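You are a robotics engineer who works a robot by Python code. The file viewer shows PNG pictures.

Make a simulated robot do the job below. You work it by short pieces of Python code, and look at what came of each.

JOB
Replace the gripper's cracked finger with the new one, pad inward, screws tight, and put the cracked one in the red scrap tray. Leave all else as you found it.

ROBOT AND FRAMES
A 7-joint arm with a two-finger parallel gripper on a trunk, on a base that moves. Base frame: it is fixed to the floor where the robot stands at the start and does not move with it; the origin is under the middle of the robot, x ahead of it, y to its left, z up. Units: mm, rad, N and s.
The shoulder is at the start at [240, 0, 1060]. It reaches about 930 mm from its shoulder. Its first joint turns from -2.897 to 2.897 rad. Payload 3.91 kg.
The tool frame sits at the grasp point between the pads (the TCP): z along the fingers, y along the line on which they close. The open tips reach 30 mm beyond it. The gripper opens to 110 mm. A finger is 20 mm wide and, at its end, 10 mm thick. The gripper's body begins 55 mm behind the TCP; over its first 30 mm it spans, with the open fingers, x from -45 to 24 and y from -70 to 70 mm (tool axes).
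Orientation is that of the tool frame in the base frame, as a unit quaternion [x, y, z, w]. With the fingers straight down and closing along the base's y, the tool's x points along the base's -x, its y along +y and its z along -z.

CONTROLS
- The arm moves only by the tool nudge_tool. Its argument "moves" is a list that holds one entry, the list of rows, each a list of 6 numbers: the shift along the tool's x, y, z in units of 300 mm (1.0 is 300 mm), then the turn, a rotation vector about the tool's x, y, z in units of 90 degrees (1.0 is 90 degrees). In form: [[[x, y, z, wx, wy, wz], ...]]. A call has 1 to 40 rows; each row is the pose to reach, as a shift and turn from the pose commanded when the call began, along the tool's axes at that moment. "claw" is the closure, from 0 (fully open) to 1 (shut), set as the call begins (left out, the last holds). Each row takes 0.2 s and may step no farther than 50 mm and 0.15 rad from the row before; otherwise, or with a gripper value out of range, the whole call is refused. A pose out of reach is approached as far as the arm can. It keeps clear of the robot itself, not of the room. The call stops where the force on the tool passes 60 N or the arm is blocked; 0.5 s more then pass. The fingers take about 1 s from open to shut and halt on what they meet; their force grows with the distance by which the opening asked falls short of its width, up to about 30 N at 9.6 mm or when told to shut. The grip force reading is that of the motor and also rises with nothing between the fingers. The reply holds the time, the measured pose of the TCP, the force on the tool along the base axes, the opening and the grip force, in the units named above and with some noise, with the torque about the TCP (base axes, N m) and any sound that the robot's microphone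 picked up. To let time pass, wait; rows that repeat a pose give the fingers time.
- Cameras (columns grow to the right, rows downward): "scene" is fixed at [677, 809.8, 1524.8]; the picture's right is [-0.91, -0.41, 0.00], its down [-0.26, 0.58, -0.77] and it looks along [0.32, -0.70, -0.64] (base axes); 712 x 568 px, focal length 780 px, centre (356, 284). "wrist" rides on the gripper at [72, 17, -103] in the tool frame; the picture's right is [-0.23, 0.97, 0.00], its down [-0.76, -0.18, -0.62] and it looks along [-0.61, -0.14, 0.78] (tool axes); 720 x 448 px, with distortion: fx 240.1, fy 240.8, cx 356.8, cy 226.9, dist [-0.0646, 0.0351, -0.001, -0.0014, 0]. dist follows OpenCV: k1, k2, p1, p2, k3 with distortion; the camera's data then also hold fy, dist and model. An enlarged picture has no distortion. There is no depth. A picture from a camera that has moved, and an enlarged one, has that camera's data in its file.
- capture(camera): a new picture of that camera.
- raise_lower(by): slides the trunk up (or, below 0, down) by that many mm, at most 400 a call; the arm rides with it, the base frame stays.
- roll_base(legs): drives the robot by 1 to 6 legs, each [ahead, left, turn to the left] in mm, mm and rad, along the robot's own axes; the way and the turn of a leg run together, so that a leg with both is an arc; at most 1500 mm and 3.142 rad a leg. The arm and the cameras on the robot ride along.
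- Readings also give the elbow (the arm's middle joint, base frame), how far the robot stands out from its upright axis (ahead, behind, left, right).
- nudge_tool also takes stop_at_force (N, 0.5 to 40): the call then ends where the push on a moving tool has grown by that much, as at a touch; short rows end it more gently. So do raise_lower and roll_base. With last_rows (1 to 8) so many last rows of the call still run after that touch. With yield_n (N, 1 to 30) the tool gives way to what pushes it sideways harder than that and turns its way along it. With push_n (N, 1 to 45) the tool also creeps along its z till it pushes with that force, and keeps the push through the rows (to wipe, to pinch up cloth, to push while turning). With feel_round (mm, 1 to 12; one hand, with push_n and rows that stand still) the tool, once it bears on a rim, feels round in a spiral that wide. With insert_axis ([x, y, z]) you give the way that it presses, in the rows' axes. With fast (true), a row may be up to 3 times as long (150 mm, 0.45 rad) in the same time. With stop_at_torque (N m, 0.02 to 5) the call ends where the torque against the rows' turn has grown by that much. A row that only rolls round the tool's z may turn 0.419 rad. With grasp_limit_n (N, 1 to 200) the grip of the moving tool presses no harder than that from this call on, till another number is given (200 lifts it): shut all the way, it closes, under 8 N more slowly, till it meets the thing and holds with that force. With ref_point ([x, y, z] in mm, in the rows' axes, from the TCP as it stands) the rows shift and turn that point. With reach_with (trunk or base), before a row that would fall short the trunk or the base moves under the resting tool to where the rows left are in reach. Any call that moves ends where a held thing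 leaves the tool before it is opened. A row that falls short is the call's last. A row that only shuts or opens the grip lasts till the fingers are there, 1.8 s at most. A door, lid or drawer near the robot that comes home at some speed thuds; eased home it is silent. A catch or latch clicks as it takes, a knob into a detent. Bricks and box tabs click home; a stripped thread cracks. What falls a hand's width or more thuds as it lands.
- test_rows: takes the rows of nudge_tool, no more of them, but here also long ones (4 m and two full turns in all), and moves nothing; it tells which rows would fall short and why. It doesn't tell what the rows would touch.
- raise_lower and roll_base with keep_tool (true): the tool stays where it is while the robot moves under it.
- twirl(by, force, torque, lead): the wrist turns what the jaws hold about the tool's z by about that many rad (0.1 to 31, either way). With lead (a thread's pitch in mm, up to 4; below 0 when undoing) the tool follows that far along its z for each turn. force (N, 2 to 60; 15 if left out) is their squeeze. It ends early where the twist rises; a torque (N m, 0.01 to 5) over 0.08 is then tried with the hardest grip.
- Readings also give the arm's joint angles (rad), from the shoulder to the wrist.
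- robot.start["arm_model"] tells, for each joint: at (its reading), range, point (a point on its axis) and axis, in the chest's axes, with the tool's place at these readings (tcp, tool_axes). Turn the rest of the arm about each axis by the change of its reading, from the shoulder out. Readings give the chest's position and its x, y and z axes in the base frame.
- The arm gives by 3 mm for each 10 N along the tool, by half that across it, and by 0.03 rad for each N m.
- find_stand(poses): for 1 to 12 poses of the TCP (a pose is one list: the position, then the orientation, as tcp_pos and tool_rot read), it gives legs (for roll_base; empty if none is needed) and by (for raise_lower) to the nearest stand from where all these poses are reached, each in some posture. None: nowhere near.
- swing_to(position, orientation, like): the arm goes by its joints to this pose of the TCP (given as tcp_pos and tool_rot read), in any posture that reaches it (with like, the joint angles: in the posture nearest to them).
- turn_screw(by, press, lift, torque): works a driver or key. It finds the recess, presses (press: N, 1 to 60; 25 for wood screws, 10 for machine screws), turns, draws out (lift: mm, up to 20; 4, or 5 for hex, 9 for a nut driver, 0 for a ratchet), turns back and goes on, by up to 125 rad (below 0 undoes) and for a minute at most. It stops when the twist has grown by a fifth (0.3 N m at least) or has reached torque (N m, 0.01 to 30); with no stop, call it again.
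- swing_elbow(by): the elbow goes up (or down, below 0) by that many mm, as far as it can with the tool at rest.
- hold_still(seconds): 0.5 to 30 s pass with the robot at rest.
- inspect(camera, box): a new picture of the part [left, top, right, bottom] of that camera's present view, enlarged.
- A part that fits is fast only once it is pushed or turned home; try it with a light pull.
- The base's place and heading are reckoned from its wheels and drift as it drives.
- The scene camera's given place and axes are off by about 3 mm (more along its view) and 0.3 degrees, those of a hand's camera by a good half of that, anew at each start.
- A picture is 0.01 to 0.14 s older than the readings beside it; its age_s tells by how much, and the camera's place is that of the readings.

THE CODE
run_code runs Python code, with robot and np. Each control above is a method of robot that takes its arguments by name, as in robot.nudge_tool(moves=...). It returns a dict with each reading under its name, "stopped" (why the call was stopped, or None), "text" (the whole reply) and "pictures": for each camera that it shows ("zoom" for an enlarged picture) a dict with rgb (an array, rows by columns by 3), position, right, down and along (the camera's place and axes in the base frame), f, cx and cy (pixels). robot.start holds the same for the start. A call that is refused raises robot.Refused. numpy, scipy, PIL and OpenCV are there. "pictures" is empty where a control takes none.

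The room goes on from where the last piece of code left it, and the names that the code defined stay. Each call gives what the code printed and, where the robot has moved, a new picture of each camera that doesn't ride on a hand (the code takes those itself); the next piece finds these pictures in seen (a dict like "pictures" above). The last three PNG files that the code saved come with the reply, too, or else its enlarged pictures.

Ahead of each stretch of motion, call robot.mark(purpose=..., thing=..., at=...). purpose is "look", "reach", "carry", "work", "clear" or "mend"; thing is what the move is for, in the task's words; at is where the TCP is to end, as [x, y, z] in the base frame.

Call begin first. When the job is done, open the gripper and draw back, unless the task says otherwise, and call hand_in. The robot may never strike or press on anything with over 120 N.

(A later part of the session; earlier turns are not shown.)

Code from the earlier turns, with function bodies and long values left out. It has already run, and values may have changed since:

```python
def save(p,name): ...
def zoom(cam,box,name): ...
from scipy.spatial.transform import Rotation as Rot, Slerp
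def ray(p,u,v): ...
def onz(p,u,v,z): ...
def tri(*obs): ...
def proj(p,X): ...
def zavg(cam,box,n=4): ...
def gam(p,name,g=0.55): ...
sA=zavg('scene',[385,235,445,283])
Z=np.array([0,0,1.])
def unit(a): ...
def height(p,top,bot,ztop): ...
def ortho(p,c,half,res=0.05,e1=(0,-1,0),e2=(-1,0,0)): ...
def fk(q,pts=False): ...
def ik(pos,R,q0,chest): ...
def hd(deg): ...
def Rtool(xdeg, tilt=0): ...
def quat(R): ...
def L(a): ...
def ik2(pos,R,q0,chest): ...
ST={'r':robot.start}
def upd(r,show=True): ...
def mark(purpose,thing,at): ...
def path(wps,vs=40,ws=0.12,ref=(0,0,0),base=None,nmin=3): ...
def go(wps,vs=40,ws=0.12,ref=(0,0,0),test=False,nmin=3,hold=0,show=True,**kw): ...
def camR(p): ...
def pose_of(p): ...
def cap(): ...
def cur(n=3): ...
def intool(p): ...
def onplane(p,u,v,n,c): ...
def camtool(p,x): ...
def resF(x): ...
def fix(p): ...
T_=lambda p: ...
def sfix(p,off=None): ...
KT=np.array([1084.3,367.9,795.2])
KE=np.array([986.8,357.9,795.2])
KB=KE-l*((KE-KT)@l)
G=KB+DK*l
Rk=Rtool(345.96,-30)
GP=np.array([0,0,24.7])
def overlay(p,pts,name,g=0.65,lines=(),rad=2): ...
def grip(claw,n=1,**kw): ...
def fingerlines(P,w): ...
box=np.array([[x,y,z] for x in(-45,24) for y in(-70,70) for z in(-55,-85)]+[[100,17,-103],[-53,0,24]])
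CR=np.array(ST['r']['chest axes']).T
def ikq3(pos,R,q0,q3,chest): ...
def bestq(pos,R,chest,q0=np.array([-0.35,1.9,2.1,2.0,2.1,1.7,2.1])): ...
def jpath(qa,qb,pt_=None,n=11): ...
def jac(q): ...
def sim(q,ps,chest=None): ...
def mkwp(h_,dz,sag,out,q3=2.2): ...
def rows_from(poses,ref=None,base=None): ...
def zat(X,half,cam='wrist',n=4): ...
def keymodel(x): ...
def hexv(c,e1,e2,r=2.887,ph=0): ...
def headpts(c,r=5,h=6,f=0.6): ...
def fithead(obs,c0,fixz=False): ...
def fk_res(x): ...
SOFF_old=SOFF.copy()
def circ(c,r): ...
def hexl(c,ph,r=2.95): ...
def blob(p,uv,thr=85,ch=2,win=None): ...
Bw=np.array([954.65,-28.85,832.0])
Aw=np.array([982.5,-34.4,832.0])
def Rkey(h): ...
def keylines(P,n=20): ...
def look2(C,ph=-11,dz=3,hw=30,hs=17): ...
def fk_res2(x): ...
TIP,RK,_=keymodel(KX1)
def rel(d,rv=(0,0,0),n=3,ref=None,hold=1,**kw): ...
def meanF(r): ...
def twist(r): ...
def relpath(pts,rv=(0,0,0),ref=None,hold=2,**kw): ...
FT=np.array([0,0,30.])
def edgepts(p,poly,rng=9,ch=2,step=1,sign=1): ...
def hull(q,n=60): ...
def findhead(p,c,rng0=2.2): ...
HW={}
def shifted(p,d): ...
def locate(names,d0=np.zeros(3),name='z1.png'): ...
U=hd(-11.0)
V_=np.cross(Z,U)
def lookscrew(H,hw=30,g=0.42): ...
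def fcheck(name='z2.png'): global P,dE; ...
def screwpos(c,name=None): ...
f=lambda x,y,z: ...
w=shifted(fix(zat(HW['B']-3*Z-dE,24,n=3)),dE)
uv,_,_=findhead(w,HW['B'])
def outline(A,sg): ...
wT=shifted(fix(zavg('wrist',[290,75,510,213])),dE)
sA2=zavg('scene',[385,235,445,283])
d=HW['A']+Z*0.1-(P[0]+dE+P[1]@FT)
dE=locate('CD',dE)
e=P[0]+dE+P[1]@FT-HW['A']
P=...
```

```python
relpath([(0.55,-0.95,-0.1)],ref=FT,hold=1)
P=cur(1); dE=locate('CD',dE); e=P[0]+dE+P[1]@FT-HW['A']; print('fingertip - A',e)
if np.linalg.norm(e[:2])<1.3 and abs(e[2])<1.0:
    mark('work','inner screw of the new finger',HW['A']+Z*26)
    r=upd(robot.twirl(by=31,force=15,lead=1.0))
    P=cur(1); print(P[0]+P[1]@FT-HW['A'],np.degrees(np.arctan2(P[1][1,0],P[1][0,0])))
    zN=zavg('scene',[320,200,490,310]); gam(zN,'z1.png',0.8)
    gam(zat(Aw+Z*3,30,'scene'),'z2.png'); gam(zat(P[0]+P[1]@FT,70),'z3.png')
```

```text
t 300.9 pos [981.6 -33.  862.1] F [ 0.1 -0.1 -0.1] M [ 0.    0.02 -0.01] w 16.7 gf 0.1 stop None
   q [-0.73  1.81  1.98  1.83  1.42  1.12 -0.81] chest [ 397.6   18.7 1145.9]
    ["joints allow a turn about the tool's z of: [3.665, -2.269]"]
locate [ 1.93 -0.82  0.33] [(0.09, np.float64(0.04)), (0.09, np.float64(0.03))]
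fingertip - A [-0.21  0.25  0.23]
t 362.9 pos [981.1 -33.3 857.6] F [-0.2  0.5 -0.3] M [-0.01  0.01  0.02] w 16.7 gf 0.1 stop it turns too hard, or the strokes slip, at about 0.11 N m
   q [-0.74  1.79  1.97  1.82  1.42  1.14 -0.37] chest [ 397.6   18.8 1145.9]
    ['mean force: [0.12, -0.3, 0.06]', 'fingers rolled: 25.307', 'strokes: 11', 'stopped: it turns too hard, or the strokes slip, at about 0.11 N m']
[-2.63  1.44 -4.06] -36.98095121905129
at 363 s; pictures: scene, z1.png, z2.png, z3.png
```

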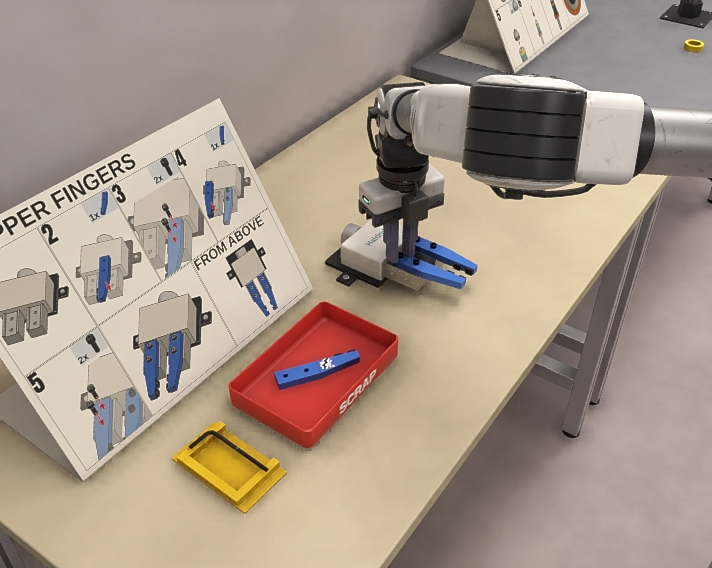

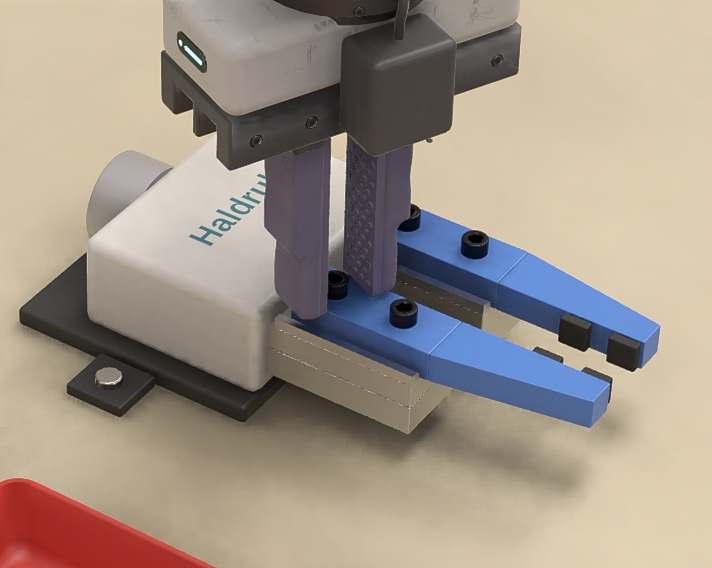

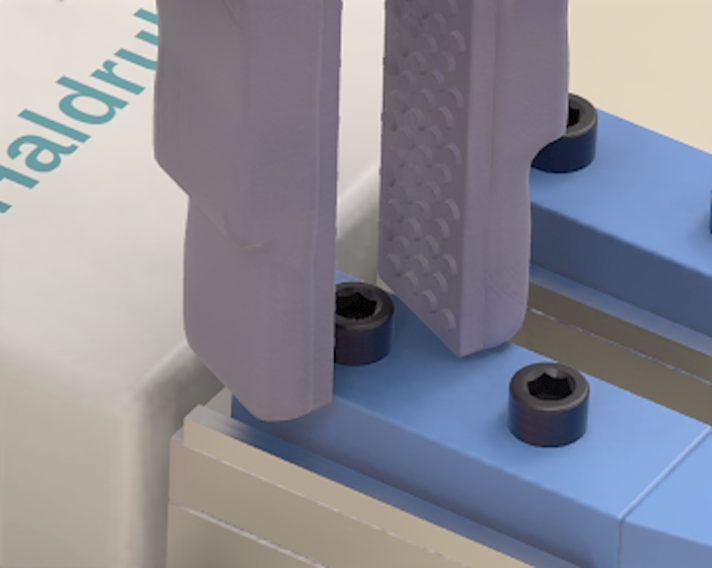

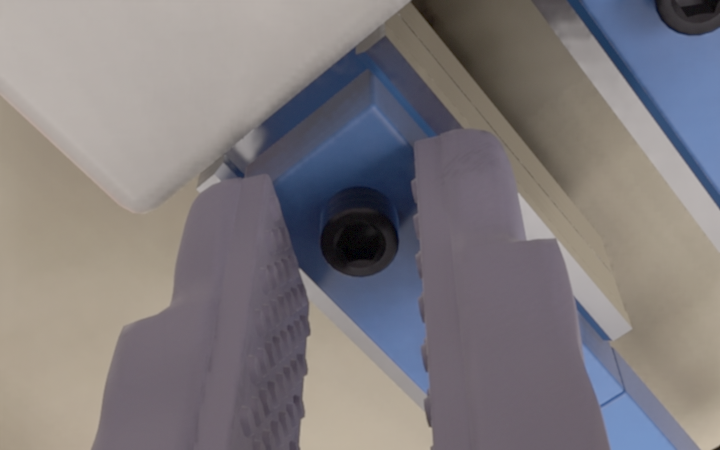

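```python
def phaseimg(n,dE_,scene=True,wrist=True):
    ims=[]
    if wrist:
        w=shifted(fix(zat(HW[n]-3*Z-dE_,24,n=8)),dE_); uv,_,_=findhead(w,HW[n]); ims.append(ortho(w,onz(w,*uv,832)-0.4*Z,5.5,0.0275))
    if scene:
        s_=sfix(zat(HW[n],10,'scene',8)); ims.append(ortho(s_,HW[n]-0.4*Z,5.5,0.0275))
    return np.hstack(ims)
gam({'rgb':np.hstack([phaseimg('A',np.array([2,-1.2,0.4])),phaseimg('B',dE,wrist=False)])},'z3.png',0.33)
p0,R0=cur(1); f0=p0+R0@GP
wp=[(f0+Z*22,R0),(f0+np.array([2,40,48]),Rtool(328,-4)),(G-62*Rk[:,2]+np.array([-8,-40,22]),Rtool(345,-28)),(G-45*Rk[:,2],Rk),(G-13*Rk[:,2],Rk)]
mark('reach','hex key',G-Rk@GP)
go(wp,vs=36,ws=0.13,ref=GP,hold=1)
P3=cur(1); print('key in tool',P3[1].T@(G-P3[0]),np.degrees(Rot.from_matrix(P3[1].T@Rk).as_rotvec()))
wk2=zavg('wrist',[250,100,470,240]); overlay(fix(wk2),[KT,KE,G],'z1.png',lines=[[KT,KB,KE]])
sf2=zavg('scene',[180,405,290,493]); overlay(sfix(sf2,SOFF_old),[KT,KE],'z2.png',lines=fingerlines(P3,16.7))
```

```text
t 366.3 pos [1036.3  327.6  829.5] F [-0.3 -1.   0.3] M [ 0.03  0.01 -0.04] w 16.7 gf 0.0 stop None
   q [-1.03  1.75  2.15  1.52  1.9   1.15 -0.39] chest [ 397.6   18.8 1145.5]
    ["joints allow a turn about the tool's z of: [3.316, -3.142]"]
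key in tool [-3.69  0.15 37.26] [-0.06 -0.09 -0.44]
at 366 s; pictures: scene, z3.png, z1.png, z2.png
```

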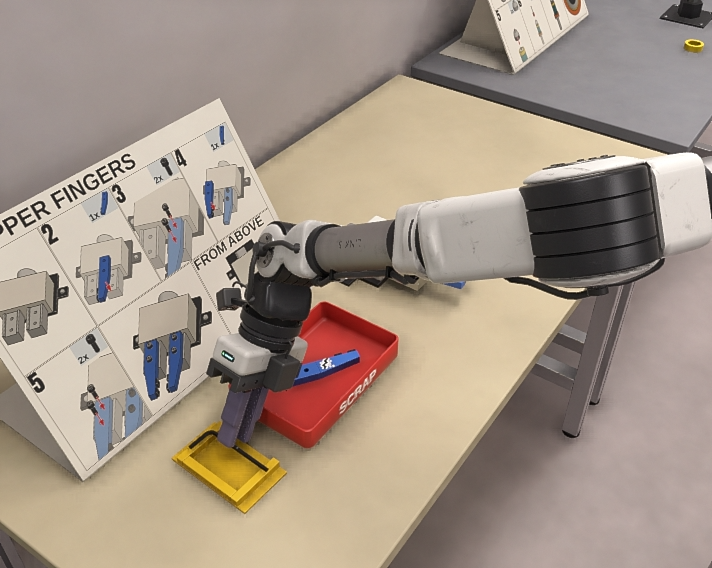

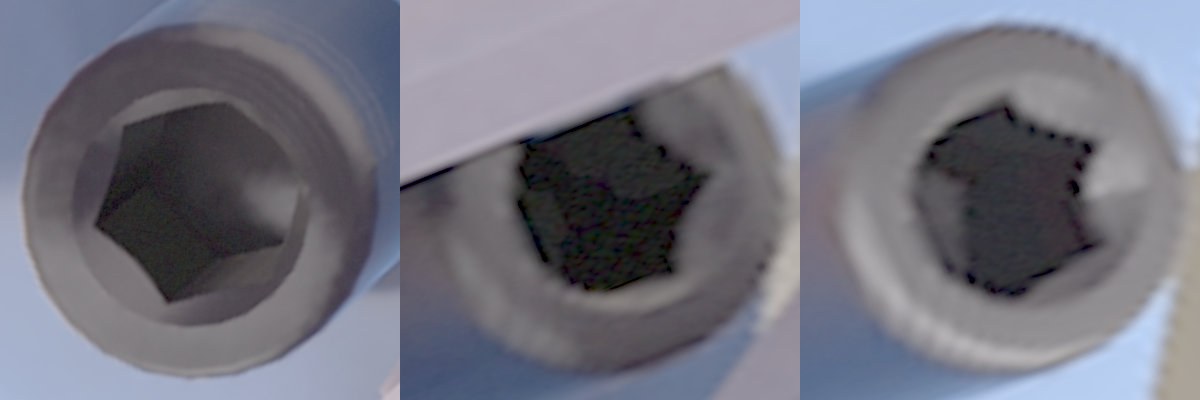

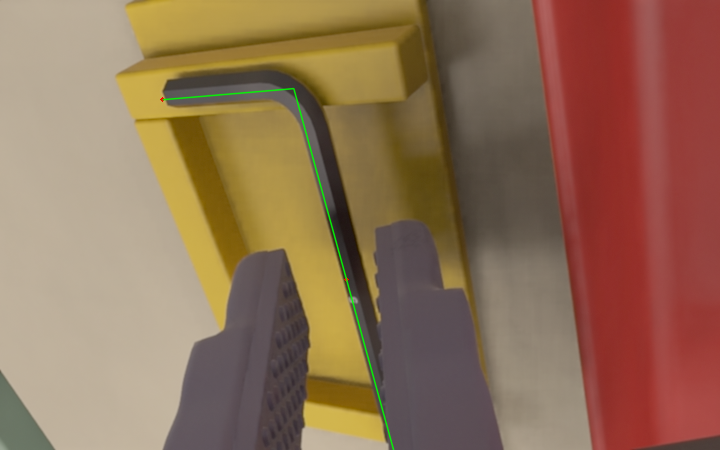

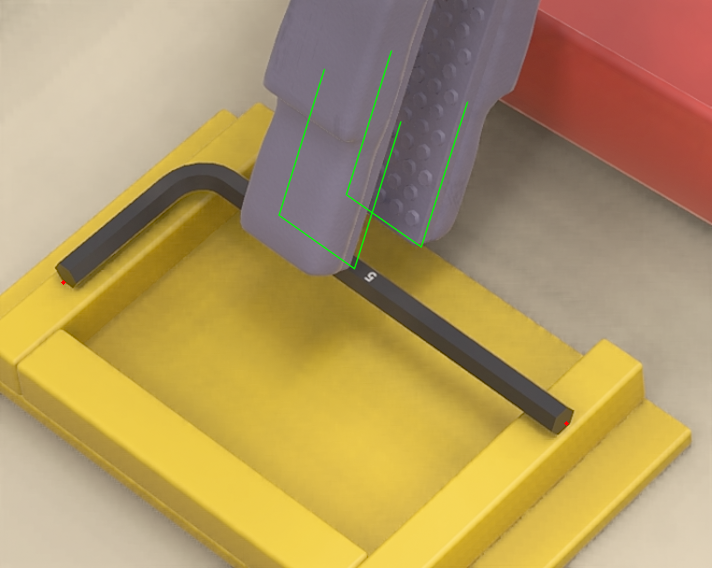

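```python
R0=P3[1]; d=np.array([-2.6,0.6,12.8])
r=relpath([R0@(d*k) for k in ((0.4,0.4,0.1),(0.8,0.8,0.25),(1,1,0.45),(1,1,0.68),(1,1,0.88),(1,1,1))],ref=GP,hold=1,claw=1-10/110,stop_at_force=4)
P4=cur(1); print('key in tool',P4[1].T@(G-P4[0]))
wk7=zavg('wrist',[250,100,470,240]); overlay(T_(wk7),[TIP],'z1.png',lines=[[TIP,(39.2,0,24.5),(-53,0,24.5)]])
sf7=zavg('scene',[180,405,290,493]); overlay(sfix(sf7,SOFF_old),[KT,KE,G],'z2.png')
```

```text
t 368.1 pos [1034.6  332.   816.7] F [0.3 0.3 0.6] M [ 0.04 -0.02  0.  ] w 9.5 gf 0.0 stop None
   q [-1.03  1.73  2.17  1.5   1.92  1.14 -0.4 ] chest [ 397.5   18.7 1145.5]
    ["joints allow a turn about the tool's z of: [3.316, -3.142]"]
key in tool [-1.07  0.2  25.71]
at 368 s; pictures: scene, z1.png, z2.png
```

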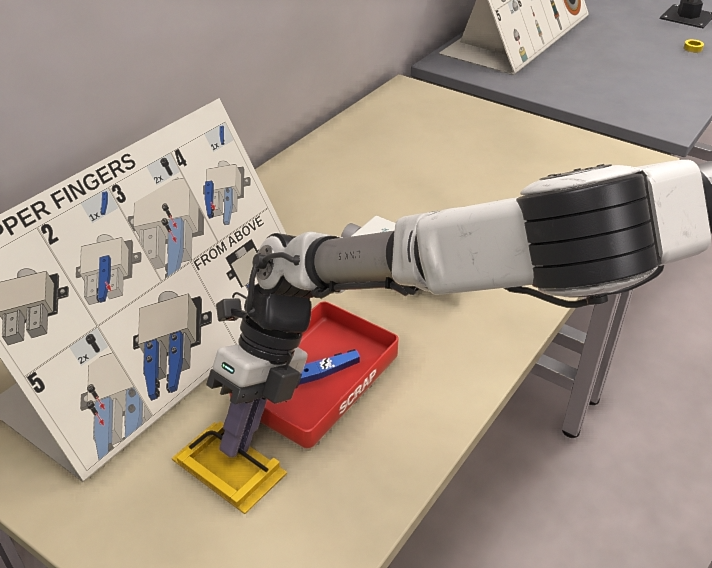

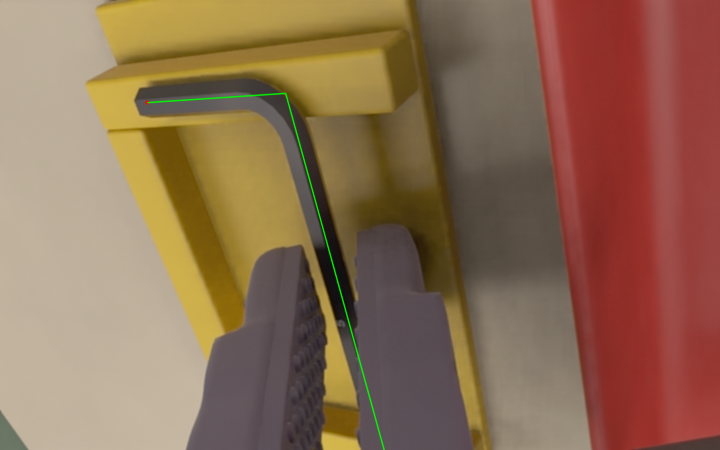

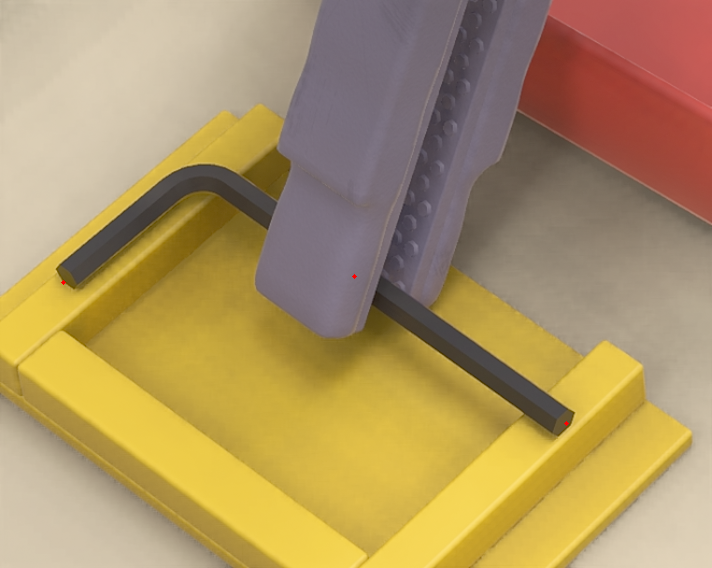

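```python
grip(1.0,2)
PICK3=cur(1); WPICK=zavg('wrist',[250,100,470,240])
CH=np.array(ST['r']['chest position']); qa=np.array(ST['r']['joint angles'])
p0,R0=PICK3; t=p0+R0@TIP
RA=Rkey(162.3); te=HW['A']+Z*11
qb,e=ikq3(te-RA@TIP,RA,np.array([-0.15,1.78,2.25,1.65,1.85,1.85,2.0]),2.28,CH); print(qb,e)
t1=t+np.array([-3,-8,36]); t2=te+Z*14
wp=[(t+Z*10,R0),(t1,R0)]
for f in (0.2,0.4,0.6,0.8):
    wp.append((t1+(t2-t1)*f+np.array([-15,0,42])*np.sin(np.pi*f)**0.7,CR@fk(qa+(qb-qa)*f)[1]))
wp+=[(t2,RA),(te,RA)]
ps=go(wp,vs=35,ws=0.145,ref=TIP,test=True); Q=sim(qa,ps); print(Q[-1],Q.max(0))
print([(round((p_+box@R_.T)[:,2].min()),round((p_+box@R_.T)[:,0].max())) for p_,R_ in ps])
if 'every row' in robot.test_rows(moves=[rows_from(ps)])['text'] and 3.5<ST['r']['gripper_width']<4.4:
    mark('carry','hex key to the inner screw',HW['A']-RA@TIP); go(wp,vs=35,ws=0.145,ref=TIP,hold=1)
    P=cur(1); print(P[0]+P[1]@TIP-HW['A'])
    w20=zavg('wrist',[260,110,324,150],6); gam(w20,'z1.png',0.45)
    s20=zat(HW['A']+Z*8,20,'scene',6); overlay(sfix(s20),[],'z2.png',0.5,lines=keylines(P)); save(cap(),'z3.png')
```

```text
t 369.1 pos [1034.4  332.2  817. ] F [-0.3  0.2  1.3] M [ 0.01  0.   -0.02] w 4.3 gf 30.2 stop None
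   q [-1.03  1.73  2.17  1.5   1.91  1.14 -0.4 ] chest [ 397.5   18.8 1145.5]
    ['mean force: [-0.04, 0.51, 0.57]', "joints allow a turn about the tool's z of: [3.316, -3.142]"]
[-0.11  1.83  2.28  1.62  1.78  1.81  2.01] 5.966777911850278e-11
27 every row is in reach
[-0.08  1.86  2.33  1.62  1.74  1.77  2.  ] [-0.08  2.09  2.33  1.88  1.9   1.78  2.01]
[(805, 1117), (829, 1114), (850, 1103), (866, 1089), (880, 1073), (892, 1065), (904, 1065), (917, 1064), (928, 1064), (938, 1063), (946, 1061), (953, 1058), (954, 1064), (957, 1069), (958, 1073), (953, 1075), (946, 1077), (939, 1076), (931, 1074), (923, 1070), (915, 1065), (906, 1066), (896, 1068), (884, 1069), (873, 1070), (861, 1070), (855, 1070)]
t 374.9 pos [1010.7  -68.5  888.5] F [ 0.2 -0.1 -1.3] M [-0.01 -0.02  0.  ] w 4.3 gf 30.3 stop None
   q [-0.13  1.81  2.25  1.63  1.81  1.84  2.01] chest [ 397.6   18.7 1146.4]
    ["joints allow a turn about the tool's z of: [0.873, -5.061]"]
[-1.74  0.84  9.82]
at 375 s; pictures: scene, z1.png, z2.png, z3.png
```

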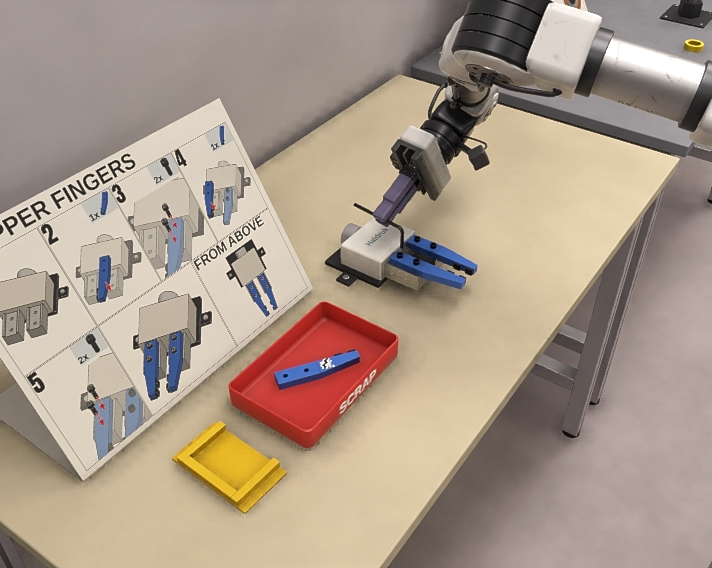

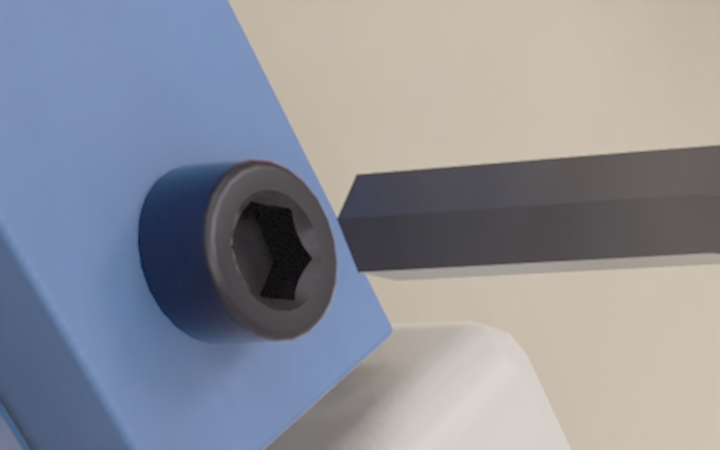

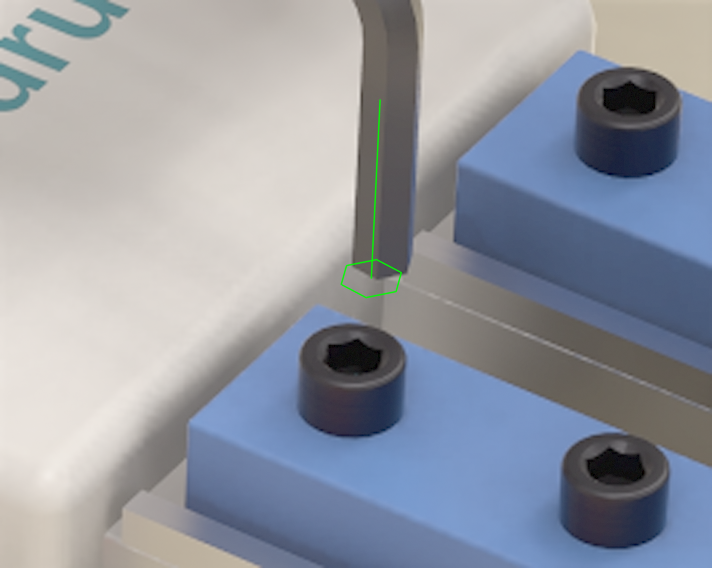

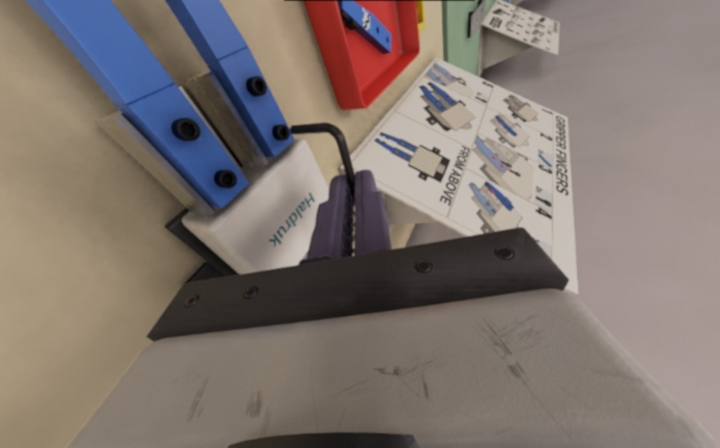

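```python
TIP=TIP+np.array([0.29,0,0])
print(proj(T_(w20),hexv(TIP,RK[:,0],RK[:,1]))[[0,5,4]])
def keyoff(n,uvs=None,s_=None,d0=np.zeros(3)):
    P=cur(1); t=P[0]+P[1]@TIP
    w=shifted(fix(zat(HW[n]-3*Z-d0,24,n=3)),d0); uv,_,e=findhead(w,HW[n]); o,d=ray(w,*uv); M1=np.eye(3)-np.outer(d,d); v1=HW[n]-(o-d0)
    o,d=ray(sfix(s_),*uvs); M2=np.eye(3)-np.outer(d,d); v2=o-t
    x=np.linalg.solve(M1+M2,M1@v1+M2@v2); print('two-camera dE',x,np.linalg.norm(M1@(v1-x)).round(2),'tip-socket',t+x-HW[n]); return x,t+x-HW[n]
dE,e2=keyoff('A',(382,258.5),s20,np.array([0,-2,1.]))
dE=locate('ABCD',dE); print('tip-socket',P[0]+dE+P[1]@TIP-HW['A'])
gam({'rgb':np.hstack([phaseimg('A',dE,scene=False),phaseimg('B',dE,scene=False)])},'z2.png',0.35)
R_=P[1]@RK; print(R_[:,2].round(3).tolist(),np.degrees(np.arctan2(R_[1,0],R_[0,0])))
```

```text
[[355.66 173.88]
 [336.16 218.66]
 [357.46 272.02]]
two-camera dE [ 0.05 -2.11  0.87] 0.04 tip-socket [-1.97 -1.18 10.69]
locate [-0.14 -2.32  1.37] [(0.11, np.float64(0.03)), (0.11, np.float64(0.03)), (0.1, np.float64(0.03)), (0.1, np.float64(0.04))]
tip-socket [-2.15 -1.39 11.18]
[0.003, -0.001, -1.0] 162.34667217669553
at 375 s; pictures: z1.png, z2.png
```

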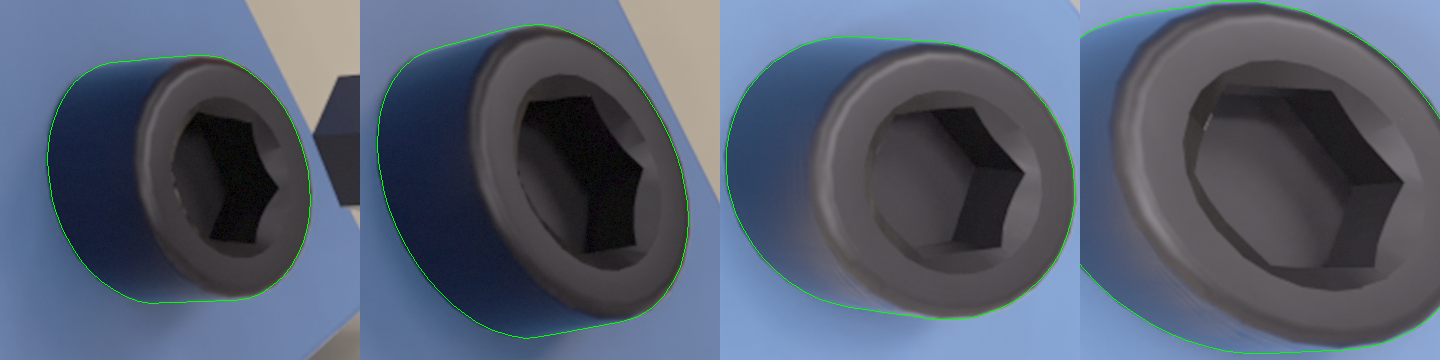

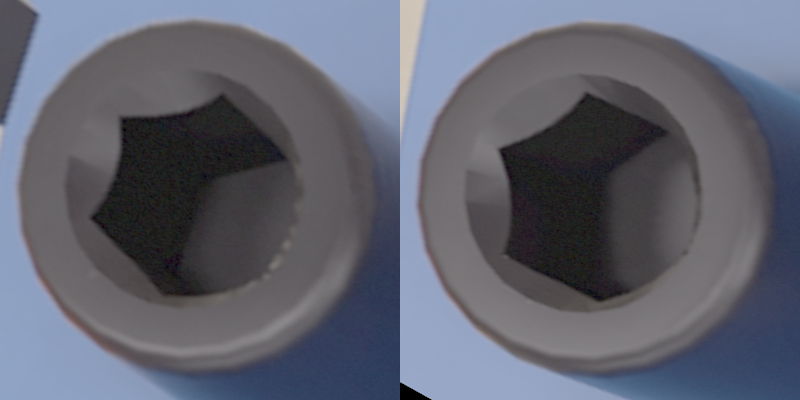

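```python
TIPL=TIP+P[1].T@np.array([0.18,0.2,-0.5])
def keycheck(n,names,ph):
    global dE,P
    P=cur(1); dE=locate(names,dE,'z3.png'); t=P[0]+dE+P[1]@TIPL; R_=P[1]@RK
    print('tip-socket',t-HW[n],'axis',R_[:,2].round(3).tolist(),'heading',round(np.degrees(np.arctan2(R_[1,0],R_[0,0])),1))
    w=zavg('wrist',[270,105,350,155],4); overlay(T_(w),[],'z1.png',0.5,lines=keylines((np.zeros(3),np.eye(3))))
    s_=zat(HW[n]+Z*8,24,'scene'); overlay(sfix(s_),[],'z2.png',0.5,lines=keylines((t-P[1]@TIP,P[1])))
    return t-HW[n]
mark('work','inner screw of the new finger',HW['A']-RA@TIP)
d=Z*2.0-e2; d[:2]*=0.85
relpath([d*(0.6,0.6,0.25),d*(1,1,0.6),d*(1,1,0.87),d],rv=(0,0,0.6),hold=1,stop_at_force=3)
e=keycheck('A','BCD',43)
```

```text
t 376.2 pos [1013.2  -66.6  878.6] F [-0.8  0.9  0.3] M [-0.01 -0.01  0.03] w 4.3 gf 30.2 stop None
   q [-0.12  1.78  2.26  1.6   1.82  1.83  2.  ] chest [ 397.5   18.8 1146.4]
    ["joints allow a turn about the tool's z of: [0.873, -5.061]"]
locate [-0.12 -1.91  1.07] [(0.01, np.float64(0.03)), (0.1, np.float64(0.03)), (0.09, np.float64(0.03))]
tip-socket [-0.5  -1.    1.08] axis [0.005, -0.002, -1.0] heading 162.8
at 376 s; pictures: scene, z3.png, z1.png, z2.png
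```

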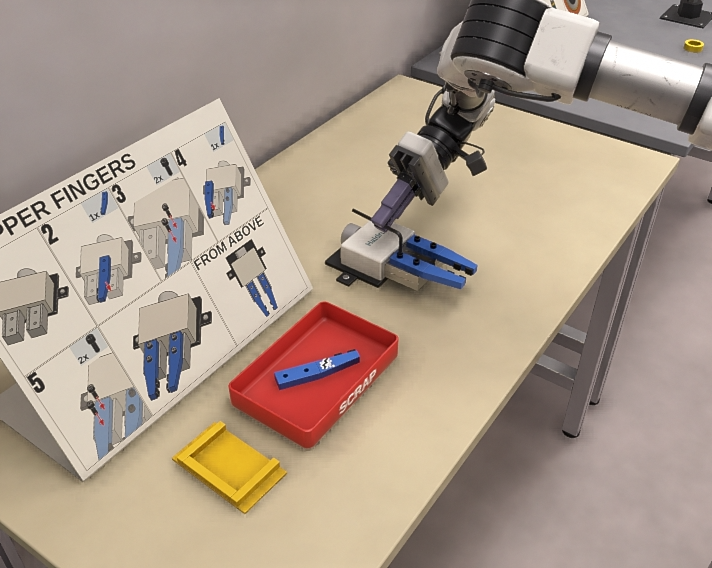

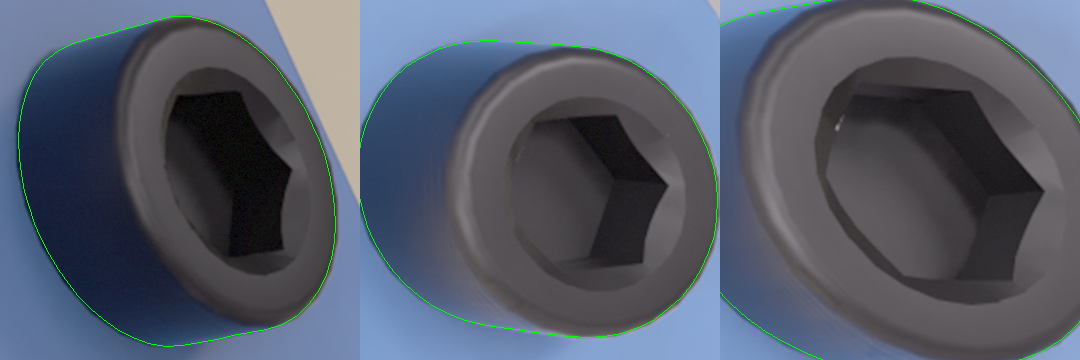

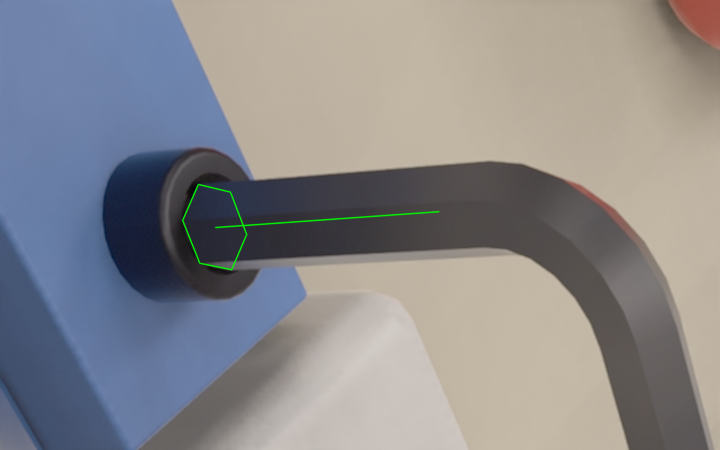

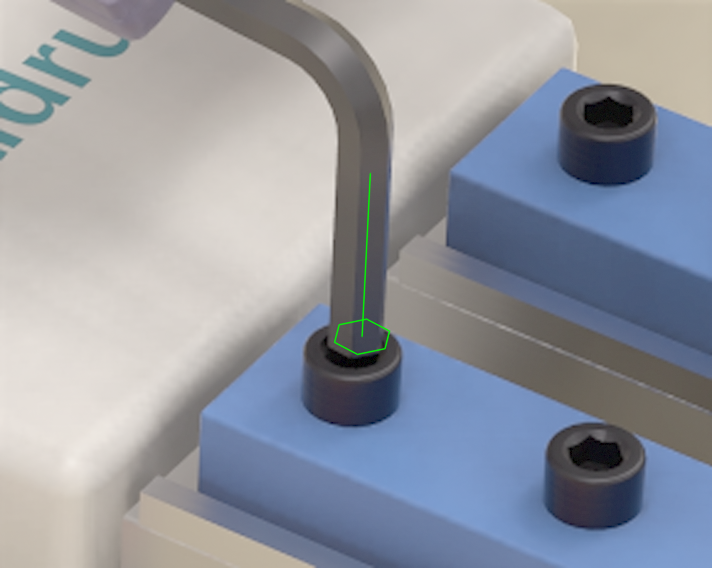

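```python
dx,dy=0.2,0.7
r=relpath([(dx*.7,dy*.7,0),(dx,dy,-0.2)]+[(dx,dy,-z) for z in np.linspace(0.7,4.8,7)],stop_at_force=4); twist(r)
e=keycheck('A','BCD',43)
```

```text
t 378.6 pos [1013.8  -65.5  877.7] F [-1.  -0.6  0. ] M [0.   0.02 0.01] w 4.3 gf 30.1 stop None
   q [-0.12  1.78  2.26  1.6   1.82  1.83  2.  ] chest [ 397.5   18.8 1146.4]
    ['mean force: [-0.56, 0.09, -0.01]', "joints allow a turn about the tool's z of: [0.873, -5.061]"]
   moment at tip [-0.   -0.01 -0.01]  at grip (tool axes) [0.   0.   0.01]
locate [ 0.82 -1.65  0.8 ] [(0.02, np.float64(0.03)), (0.09, np.float64(0.04)), (0.08, np.float64(0.03))]
tip-socket [-0.05 -0.43 -1.53] axis [0.002, -0.004, -1.0] heading 162.8
at 379 s; pictures: scene, z3.png, z1.png, z2.png
```

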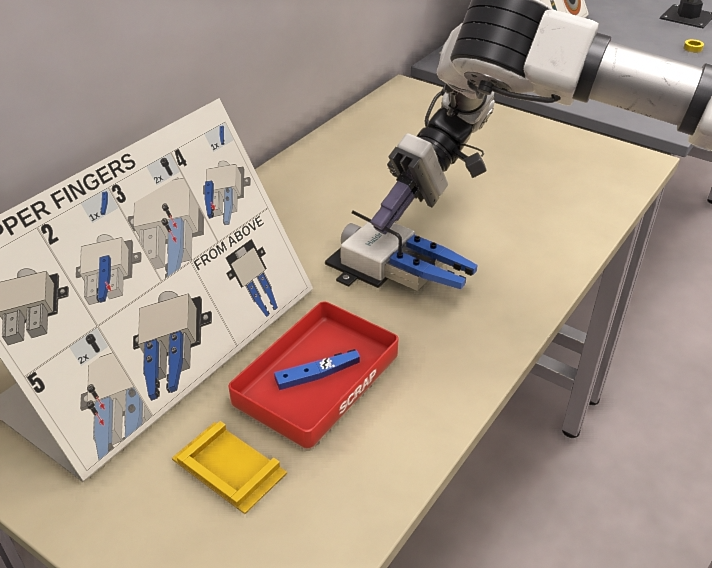

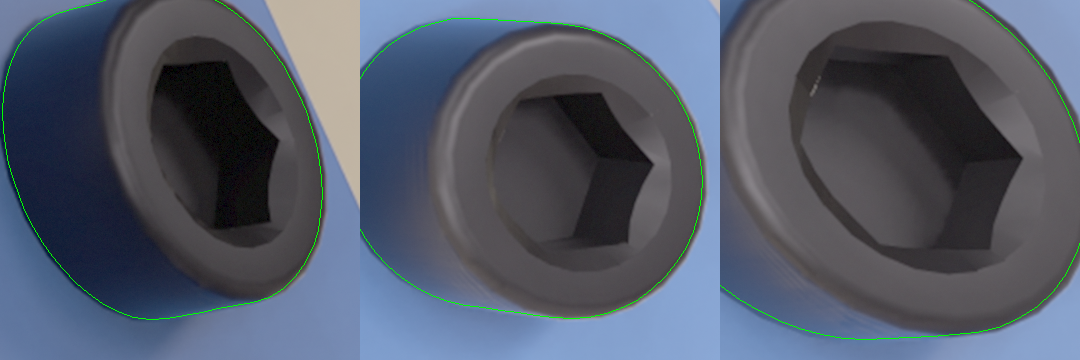

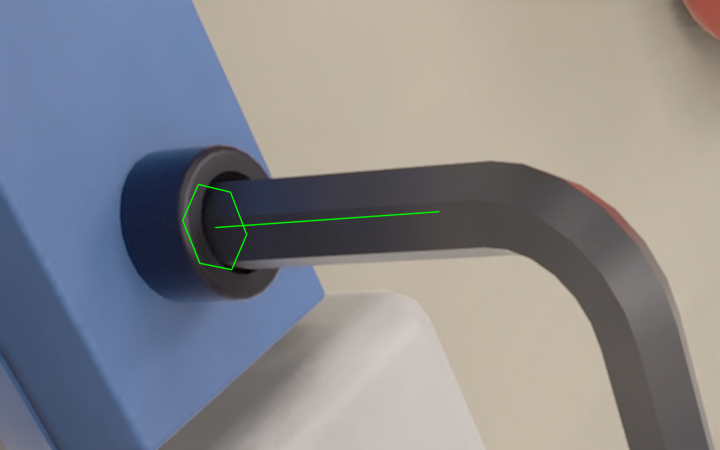

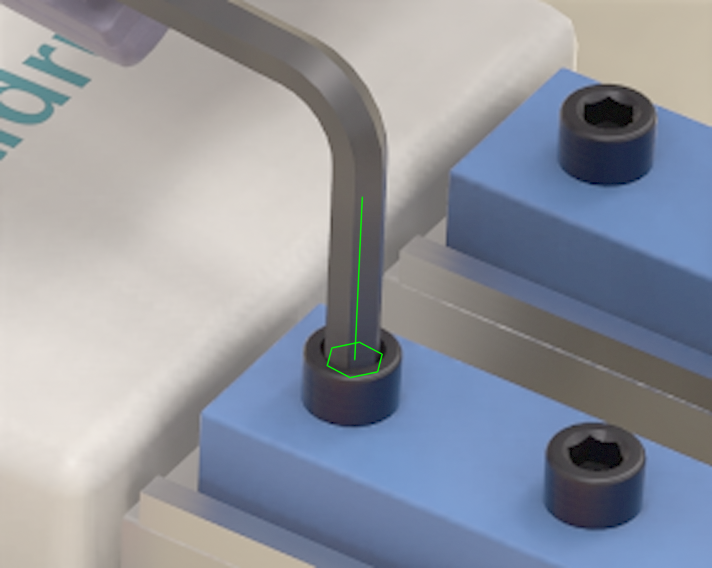

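```python
r=relpath([(0,0,-z) for z in np.linspace(0.6,2.5,4)],stop_at_force=4); twist(r)
e=keycheck('A','BCD',43)
```

```text
t 380.0 pos [1013.8  -65.3  876. ] F [-1.9  0.7  2.3] M [0.08 0.17 0.04] w 4.3 gf 29.7 stop None
   q [-0.12  1.78  2.27  1.59  1.82  1.83  2.01] chest [ 397.3   18.7 1146.2]
    ['mean force: [-1.23, 0.34, 2.57]', "joints allow a turn about the tool's z of: [0.873, -5.061]"]
   moment at tip [-0.02  0.03  0.01]  at grip (tool axes) [0.03 0.1  0.14]
locate [ 0.16 -1.78 -0.02] [(0.03, np.float64(0.03)), (0.1, np.float64(0.03)), (0.08, np.float64(0.03))]
tip-socket [ 0.18  0.   -3.13] axis [-0.002, 0.001, -1.0] heading 162.9
at 380 s; pictures: scene, z3.png, z1.png, z2.png
```

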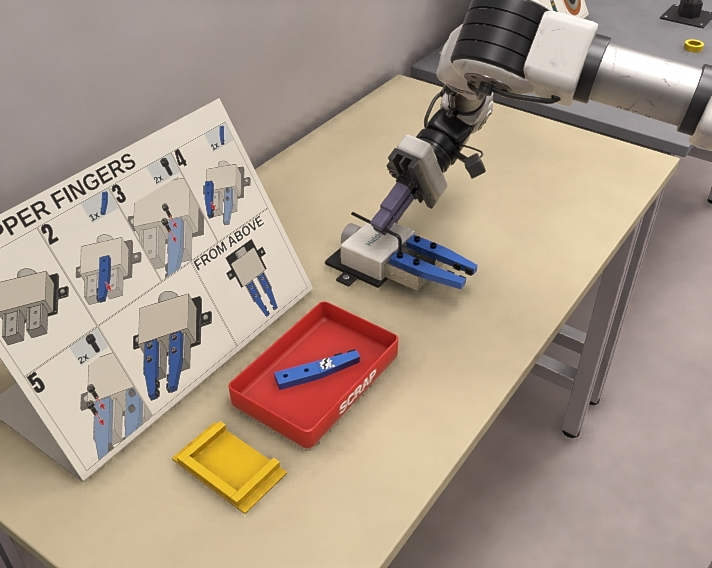

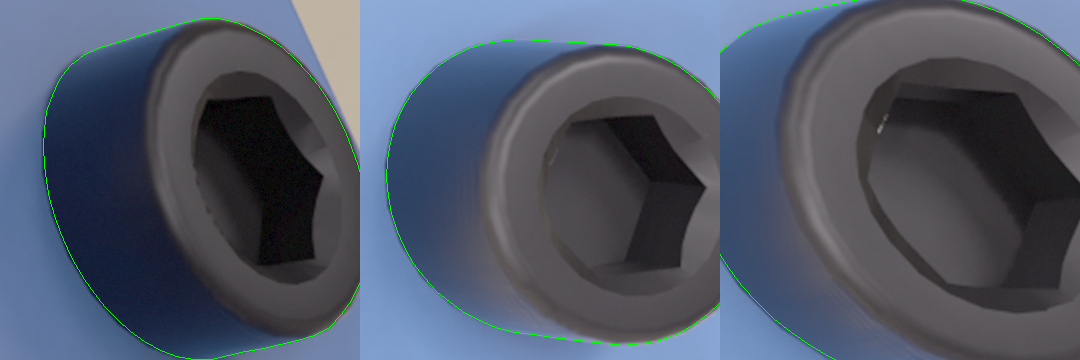

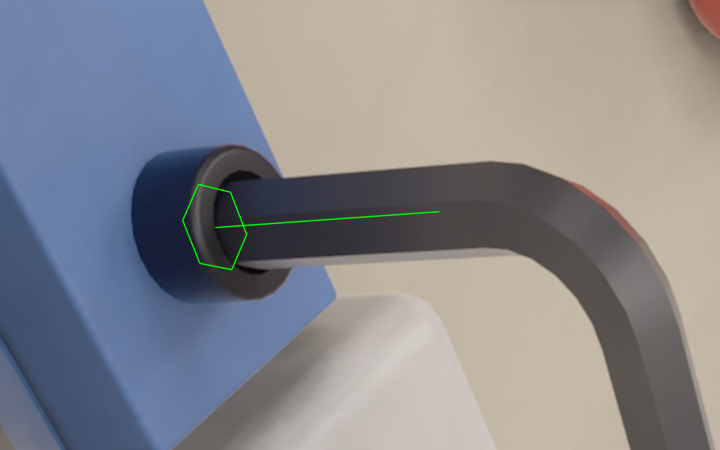

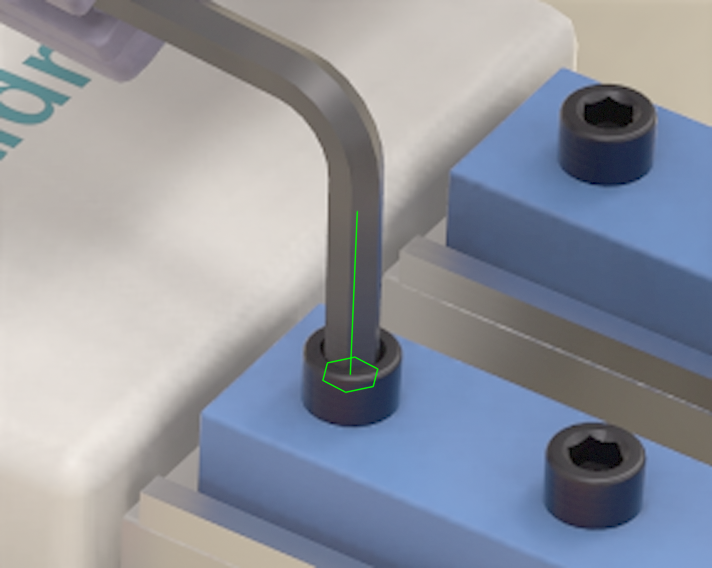

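```python
r=rel((0,0,-0.05),(0,0,-20),n=16,hold=2,stop_at_torque=0.4); twist(r)
e=keycheck('A','BCD',43)
```

```text
t 384.1 pos [1002.1  -73.3  874.7] F [2.8 1.1 3.2] M [-0.03 -0.23  0.17] w 4.5 gf 29.9 stop None
   q [-0.15  1.86  2.32  1.85  2.02  1.7   2.03] chest [ 397.5   18.8 1146.1]
    ['mean force: [3.59, 1.02, 3.0]', "joints allow a turn about the tool's z of: [1.047, -5.236]"]
   moment at tip [-0.2  -0.12  0.34]  at grip (tool axes) [-0.01  0.1  -0.26]
locate [ 1.84 -1.56  0.56] [(0.02, np.float64(0.03)), (0.1, np.float64(0.04)), (0.09, np.float64(0.05))]
tip-socket [ 0.68  0.86 -3.45] axis [0.008, 0.002, -1.0] heading 143.5
at 384 s; pictures: scene, z3.png, z1.png, z2.png
```

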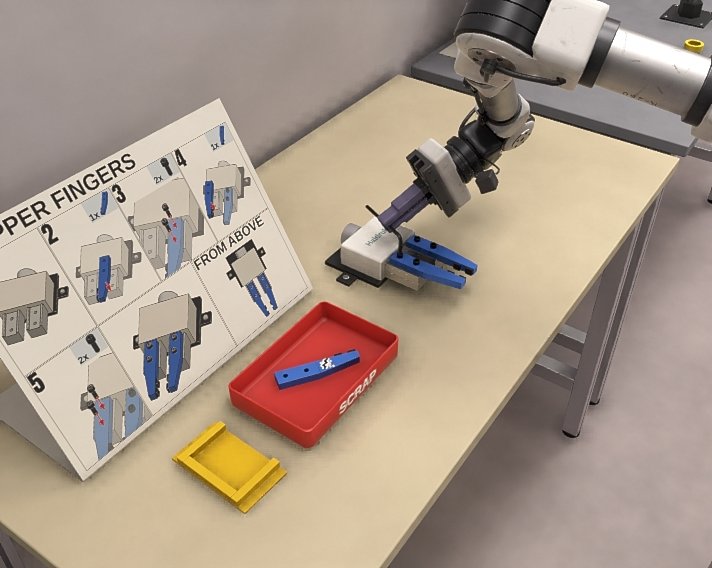

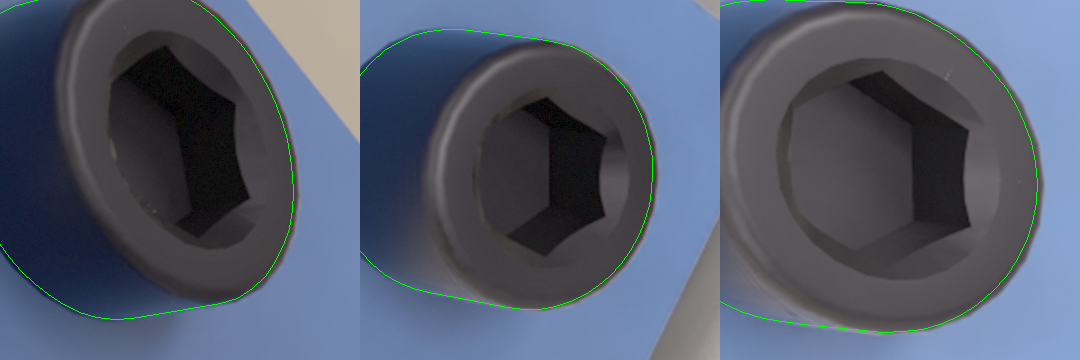

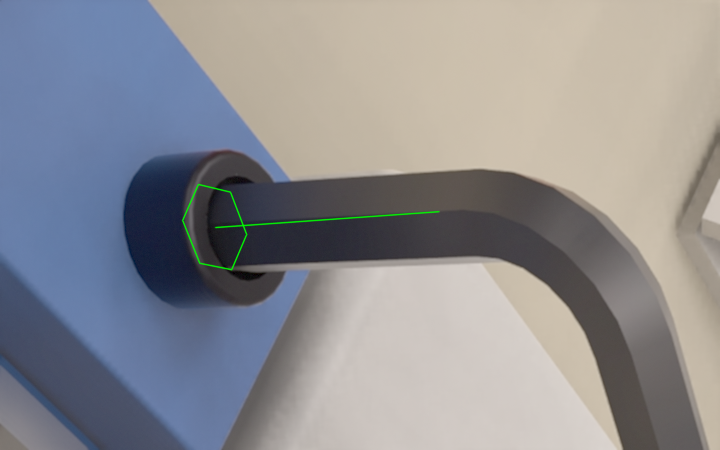

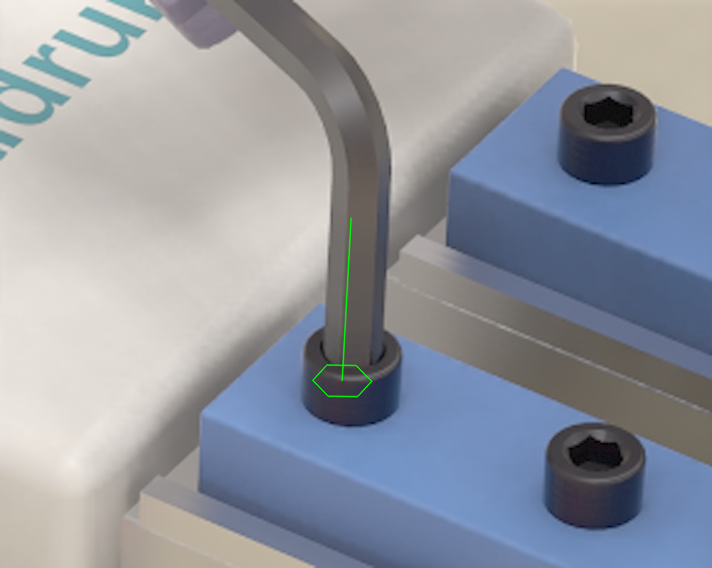

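```python
def fullkey(P,x=None):
    tp,Rr,b=keymodel(KX2 if x is None else x); return [[P[0]+P[1]@q for q in (tp,b,b-92*Rr[:,0])]]
KX2=np.array([39.3,25.0,0.0,np.radians(60),33.0])
Pt=(P[0]+dE,P[1])
w21=zavg('wrist',[270,105,420,199],4); overlay(T_(w21),[],'z1.png',0.5,lines=fullkey((np.zeros(3),np.eye(3))))
s21=zat(Pt[0]+Pt[1]@np.array([0,-5,30.]),48,'scene'); overlay(sfix(s21),[],'z2.png',0.5,lines=fullkey(Pt)+fingerlines(Pt,4.5))
```

```text
at 384 s; pictures: z1.png, z2.png
```

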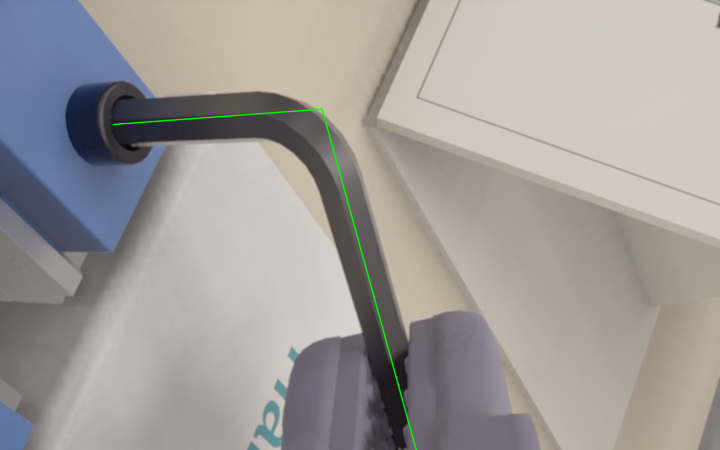

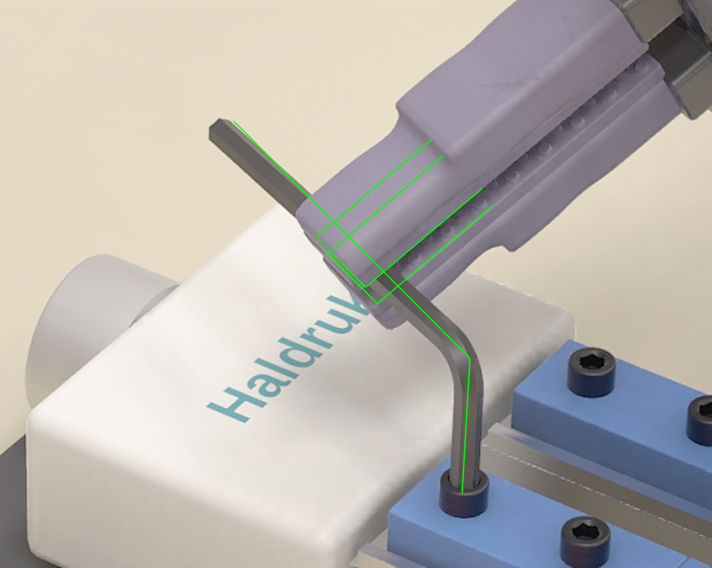

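```python
def tang():
    R_=cur(1)[1]; return unit(R_[:,2]*(1,1,0)),unit(R_[:,0]*(1,1,0))
def keyview():
    Pt=(P[0]+dE,P[1])
    s_=zat(Pt[0]+Pt[1]@np.array([0,-5,30.]),48,'scene'); overlay(sfix(s_),[],'z3.png',0.5,lines=fullkey(Pt)+fingerlines(Pt,4.5))
    tg,rd=tang(); F=meanF(ST['r']); print('F tang',round(F@tg,1),'rad',round(F@rd,1),'up',round(F[2],1)); return s_
tg,rd=tang()
r=rel(-1.8*tg-0.3*rd,(0,0,-7),n=7,hold=2,stop_at_torque=0.5); twist(r)
e=keycheck('A','BCD',43); s21=keyview()
```

```text
t 386.0 pos [997.4 -76.4 876.4] F [6.3 3.8 5. ] M [ 0.07 -0.26  0.07] w 4.2 gf 29.8 stop None
   q [-0.17  1.89  2.33  1.94  2.12  1.67  2.04] chest [ 398.1   19.1 1146.1]
    ['mean force: [5.92, 2.98, 4.83]', "joints allow a turn about the tool's z of: [1.047, -5.236]"]
   moment at tip [-0.27 -0.05  0.36]  at grip (tool axes) [-0.05  0.05 -0.15]
locate [ 0.79 -2.16  0.03] [(0.02, np.float64(0.03)), (0.07, np.float64(0.02)), (0.07, np.float64(0.02))]
tip-socket [ 0.96  0.64 -3.68] axis [0.01, -0.001, -1.0] heading 136.1
F tang 6.3 rad -2.2 up 4.8
at 386 s; pictures: scene, z1.png, z2.png, z3.png
```

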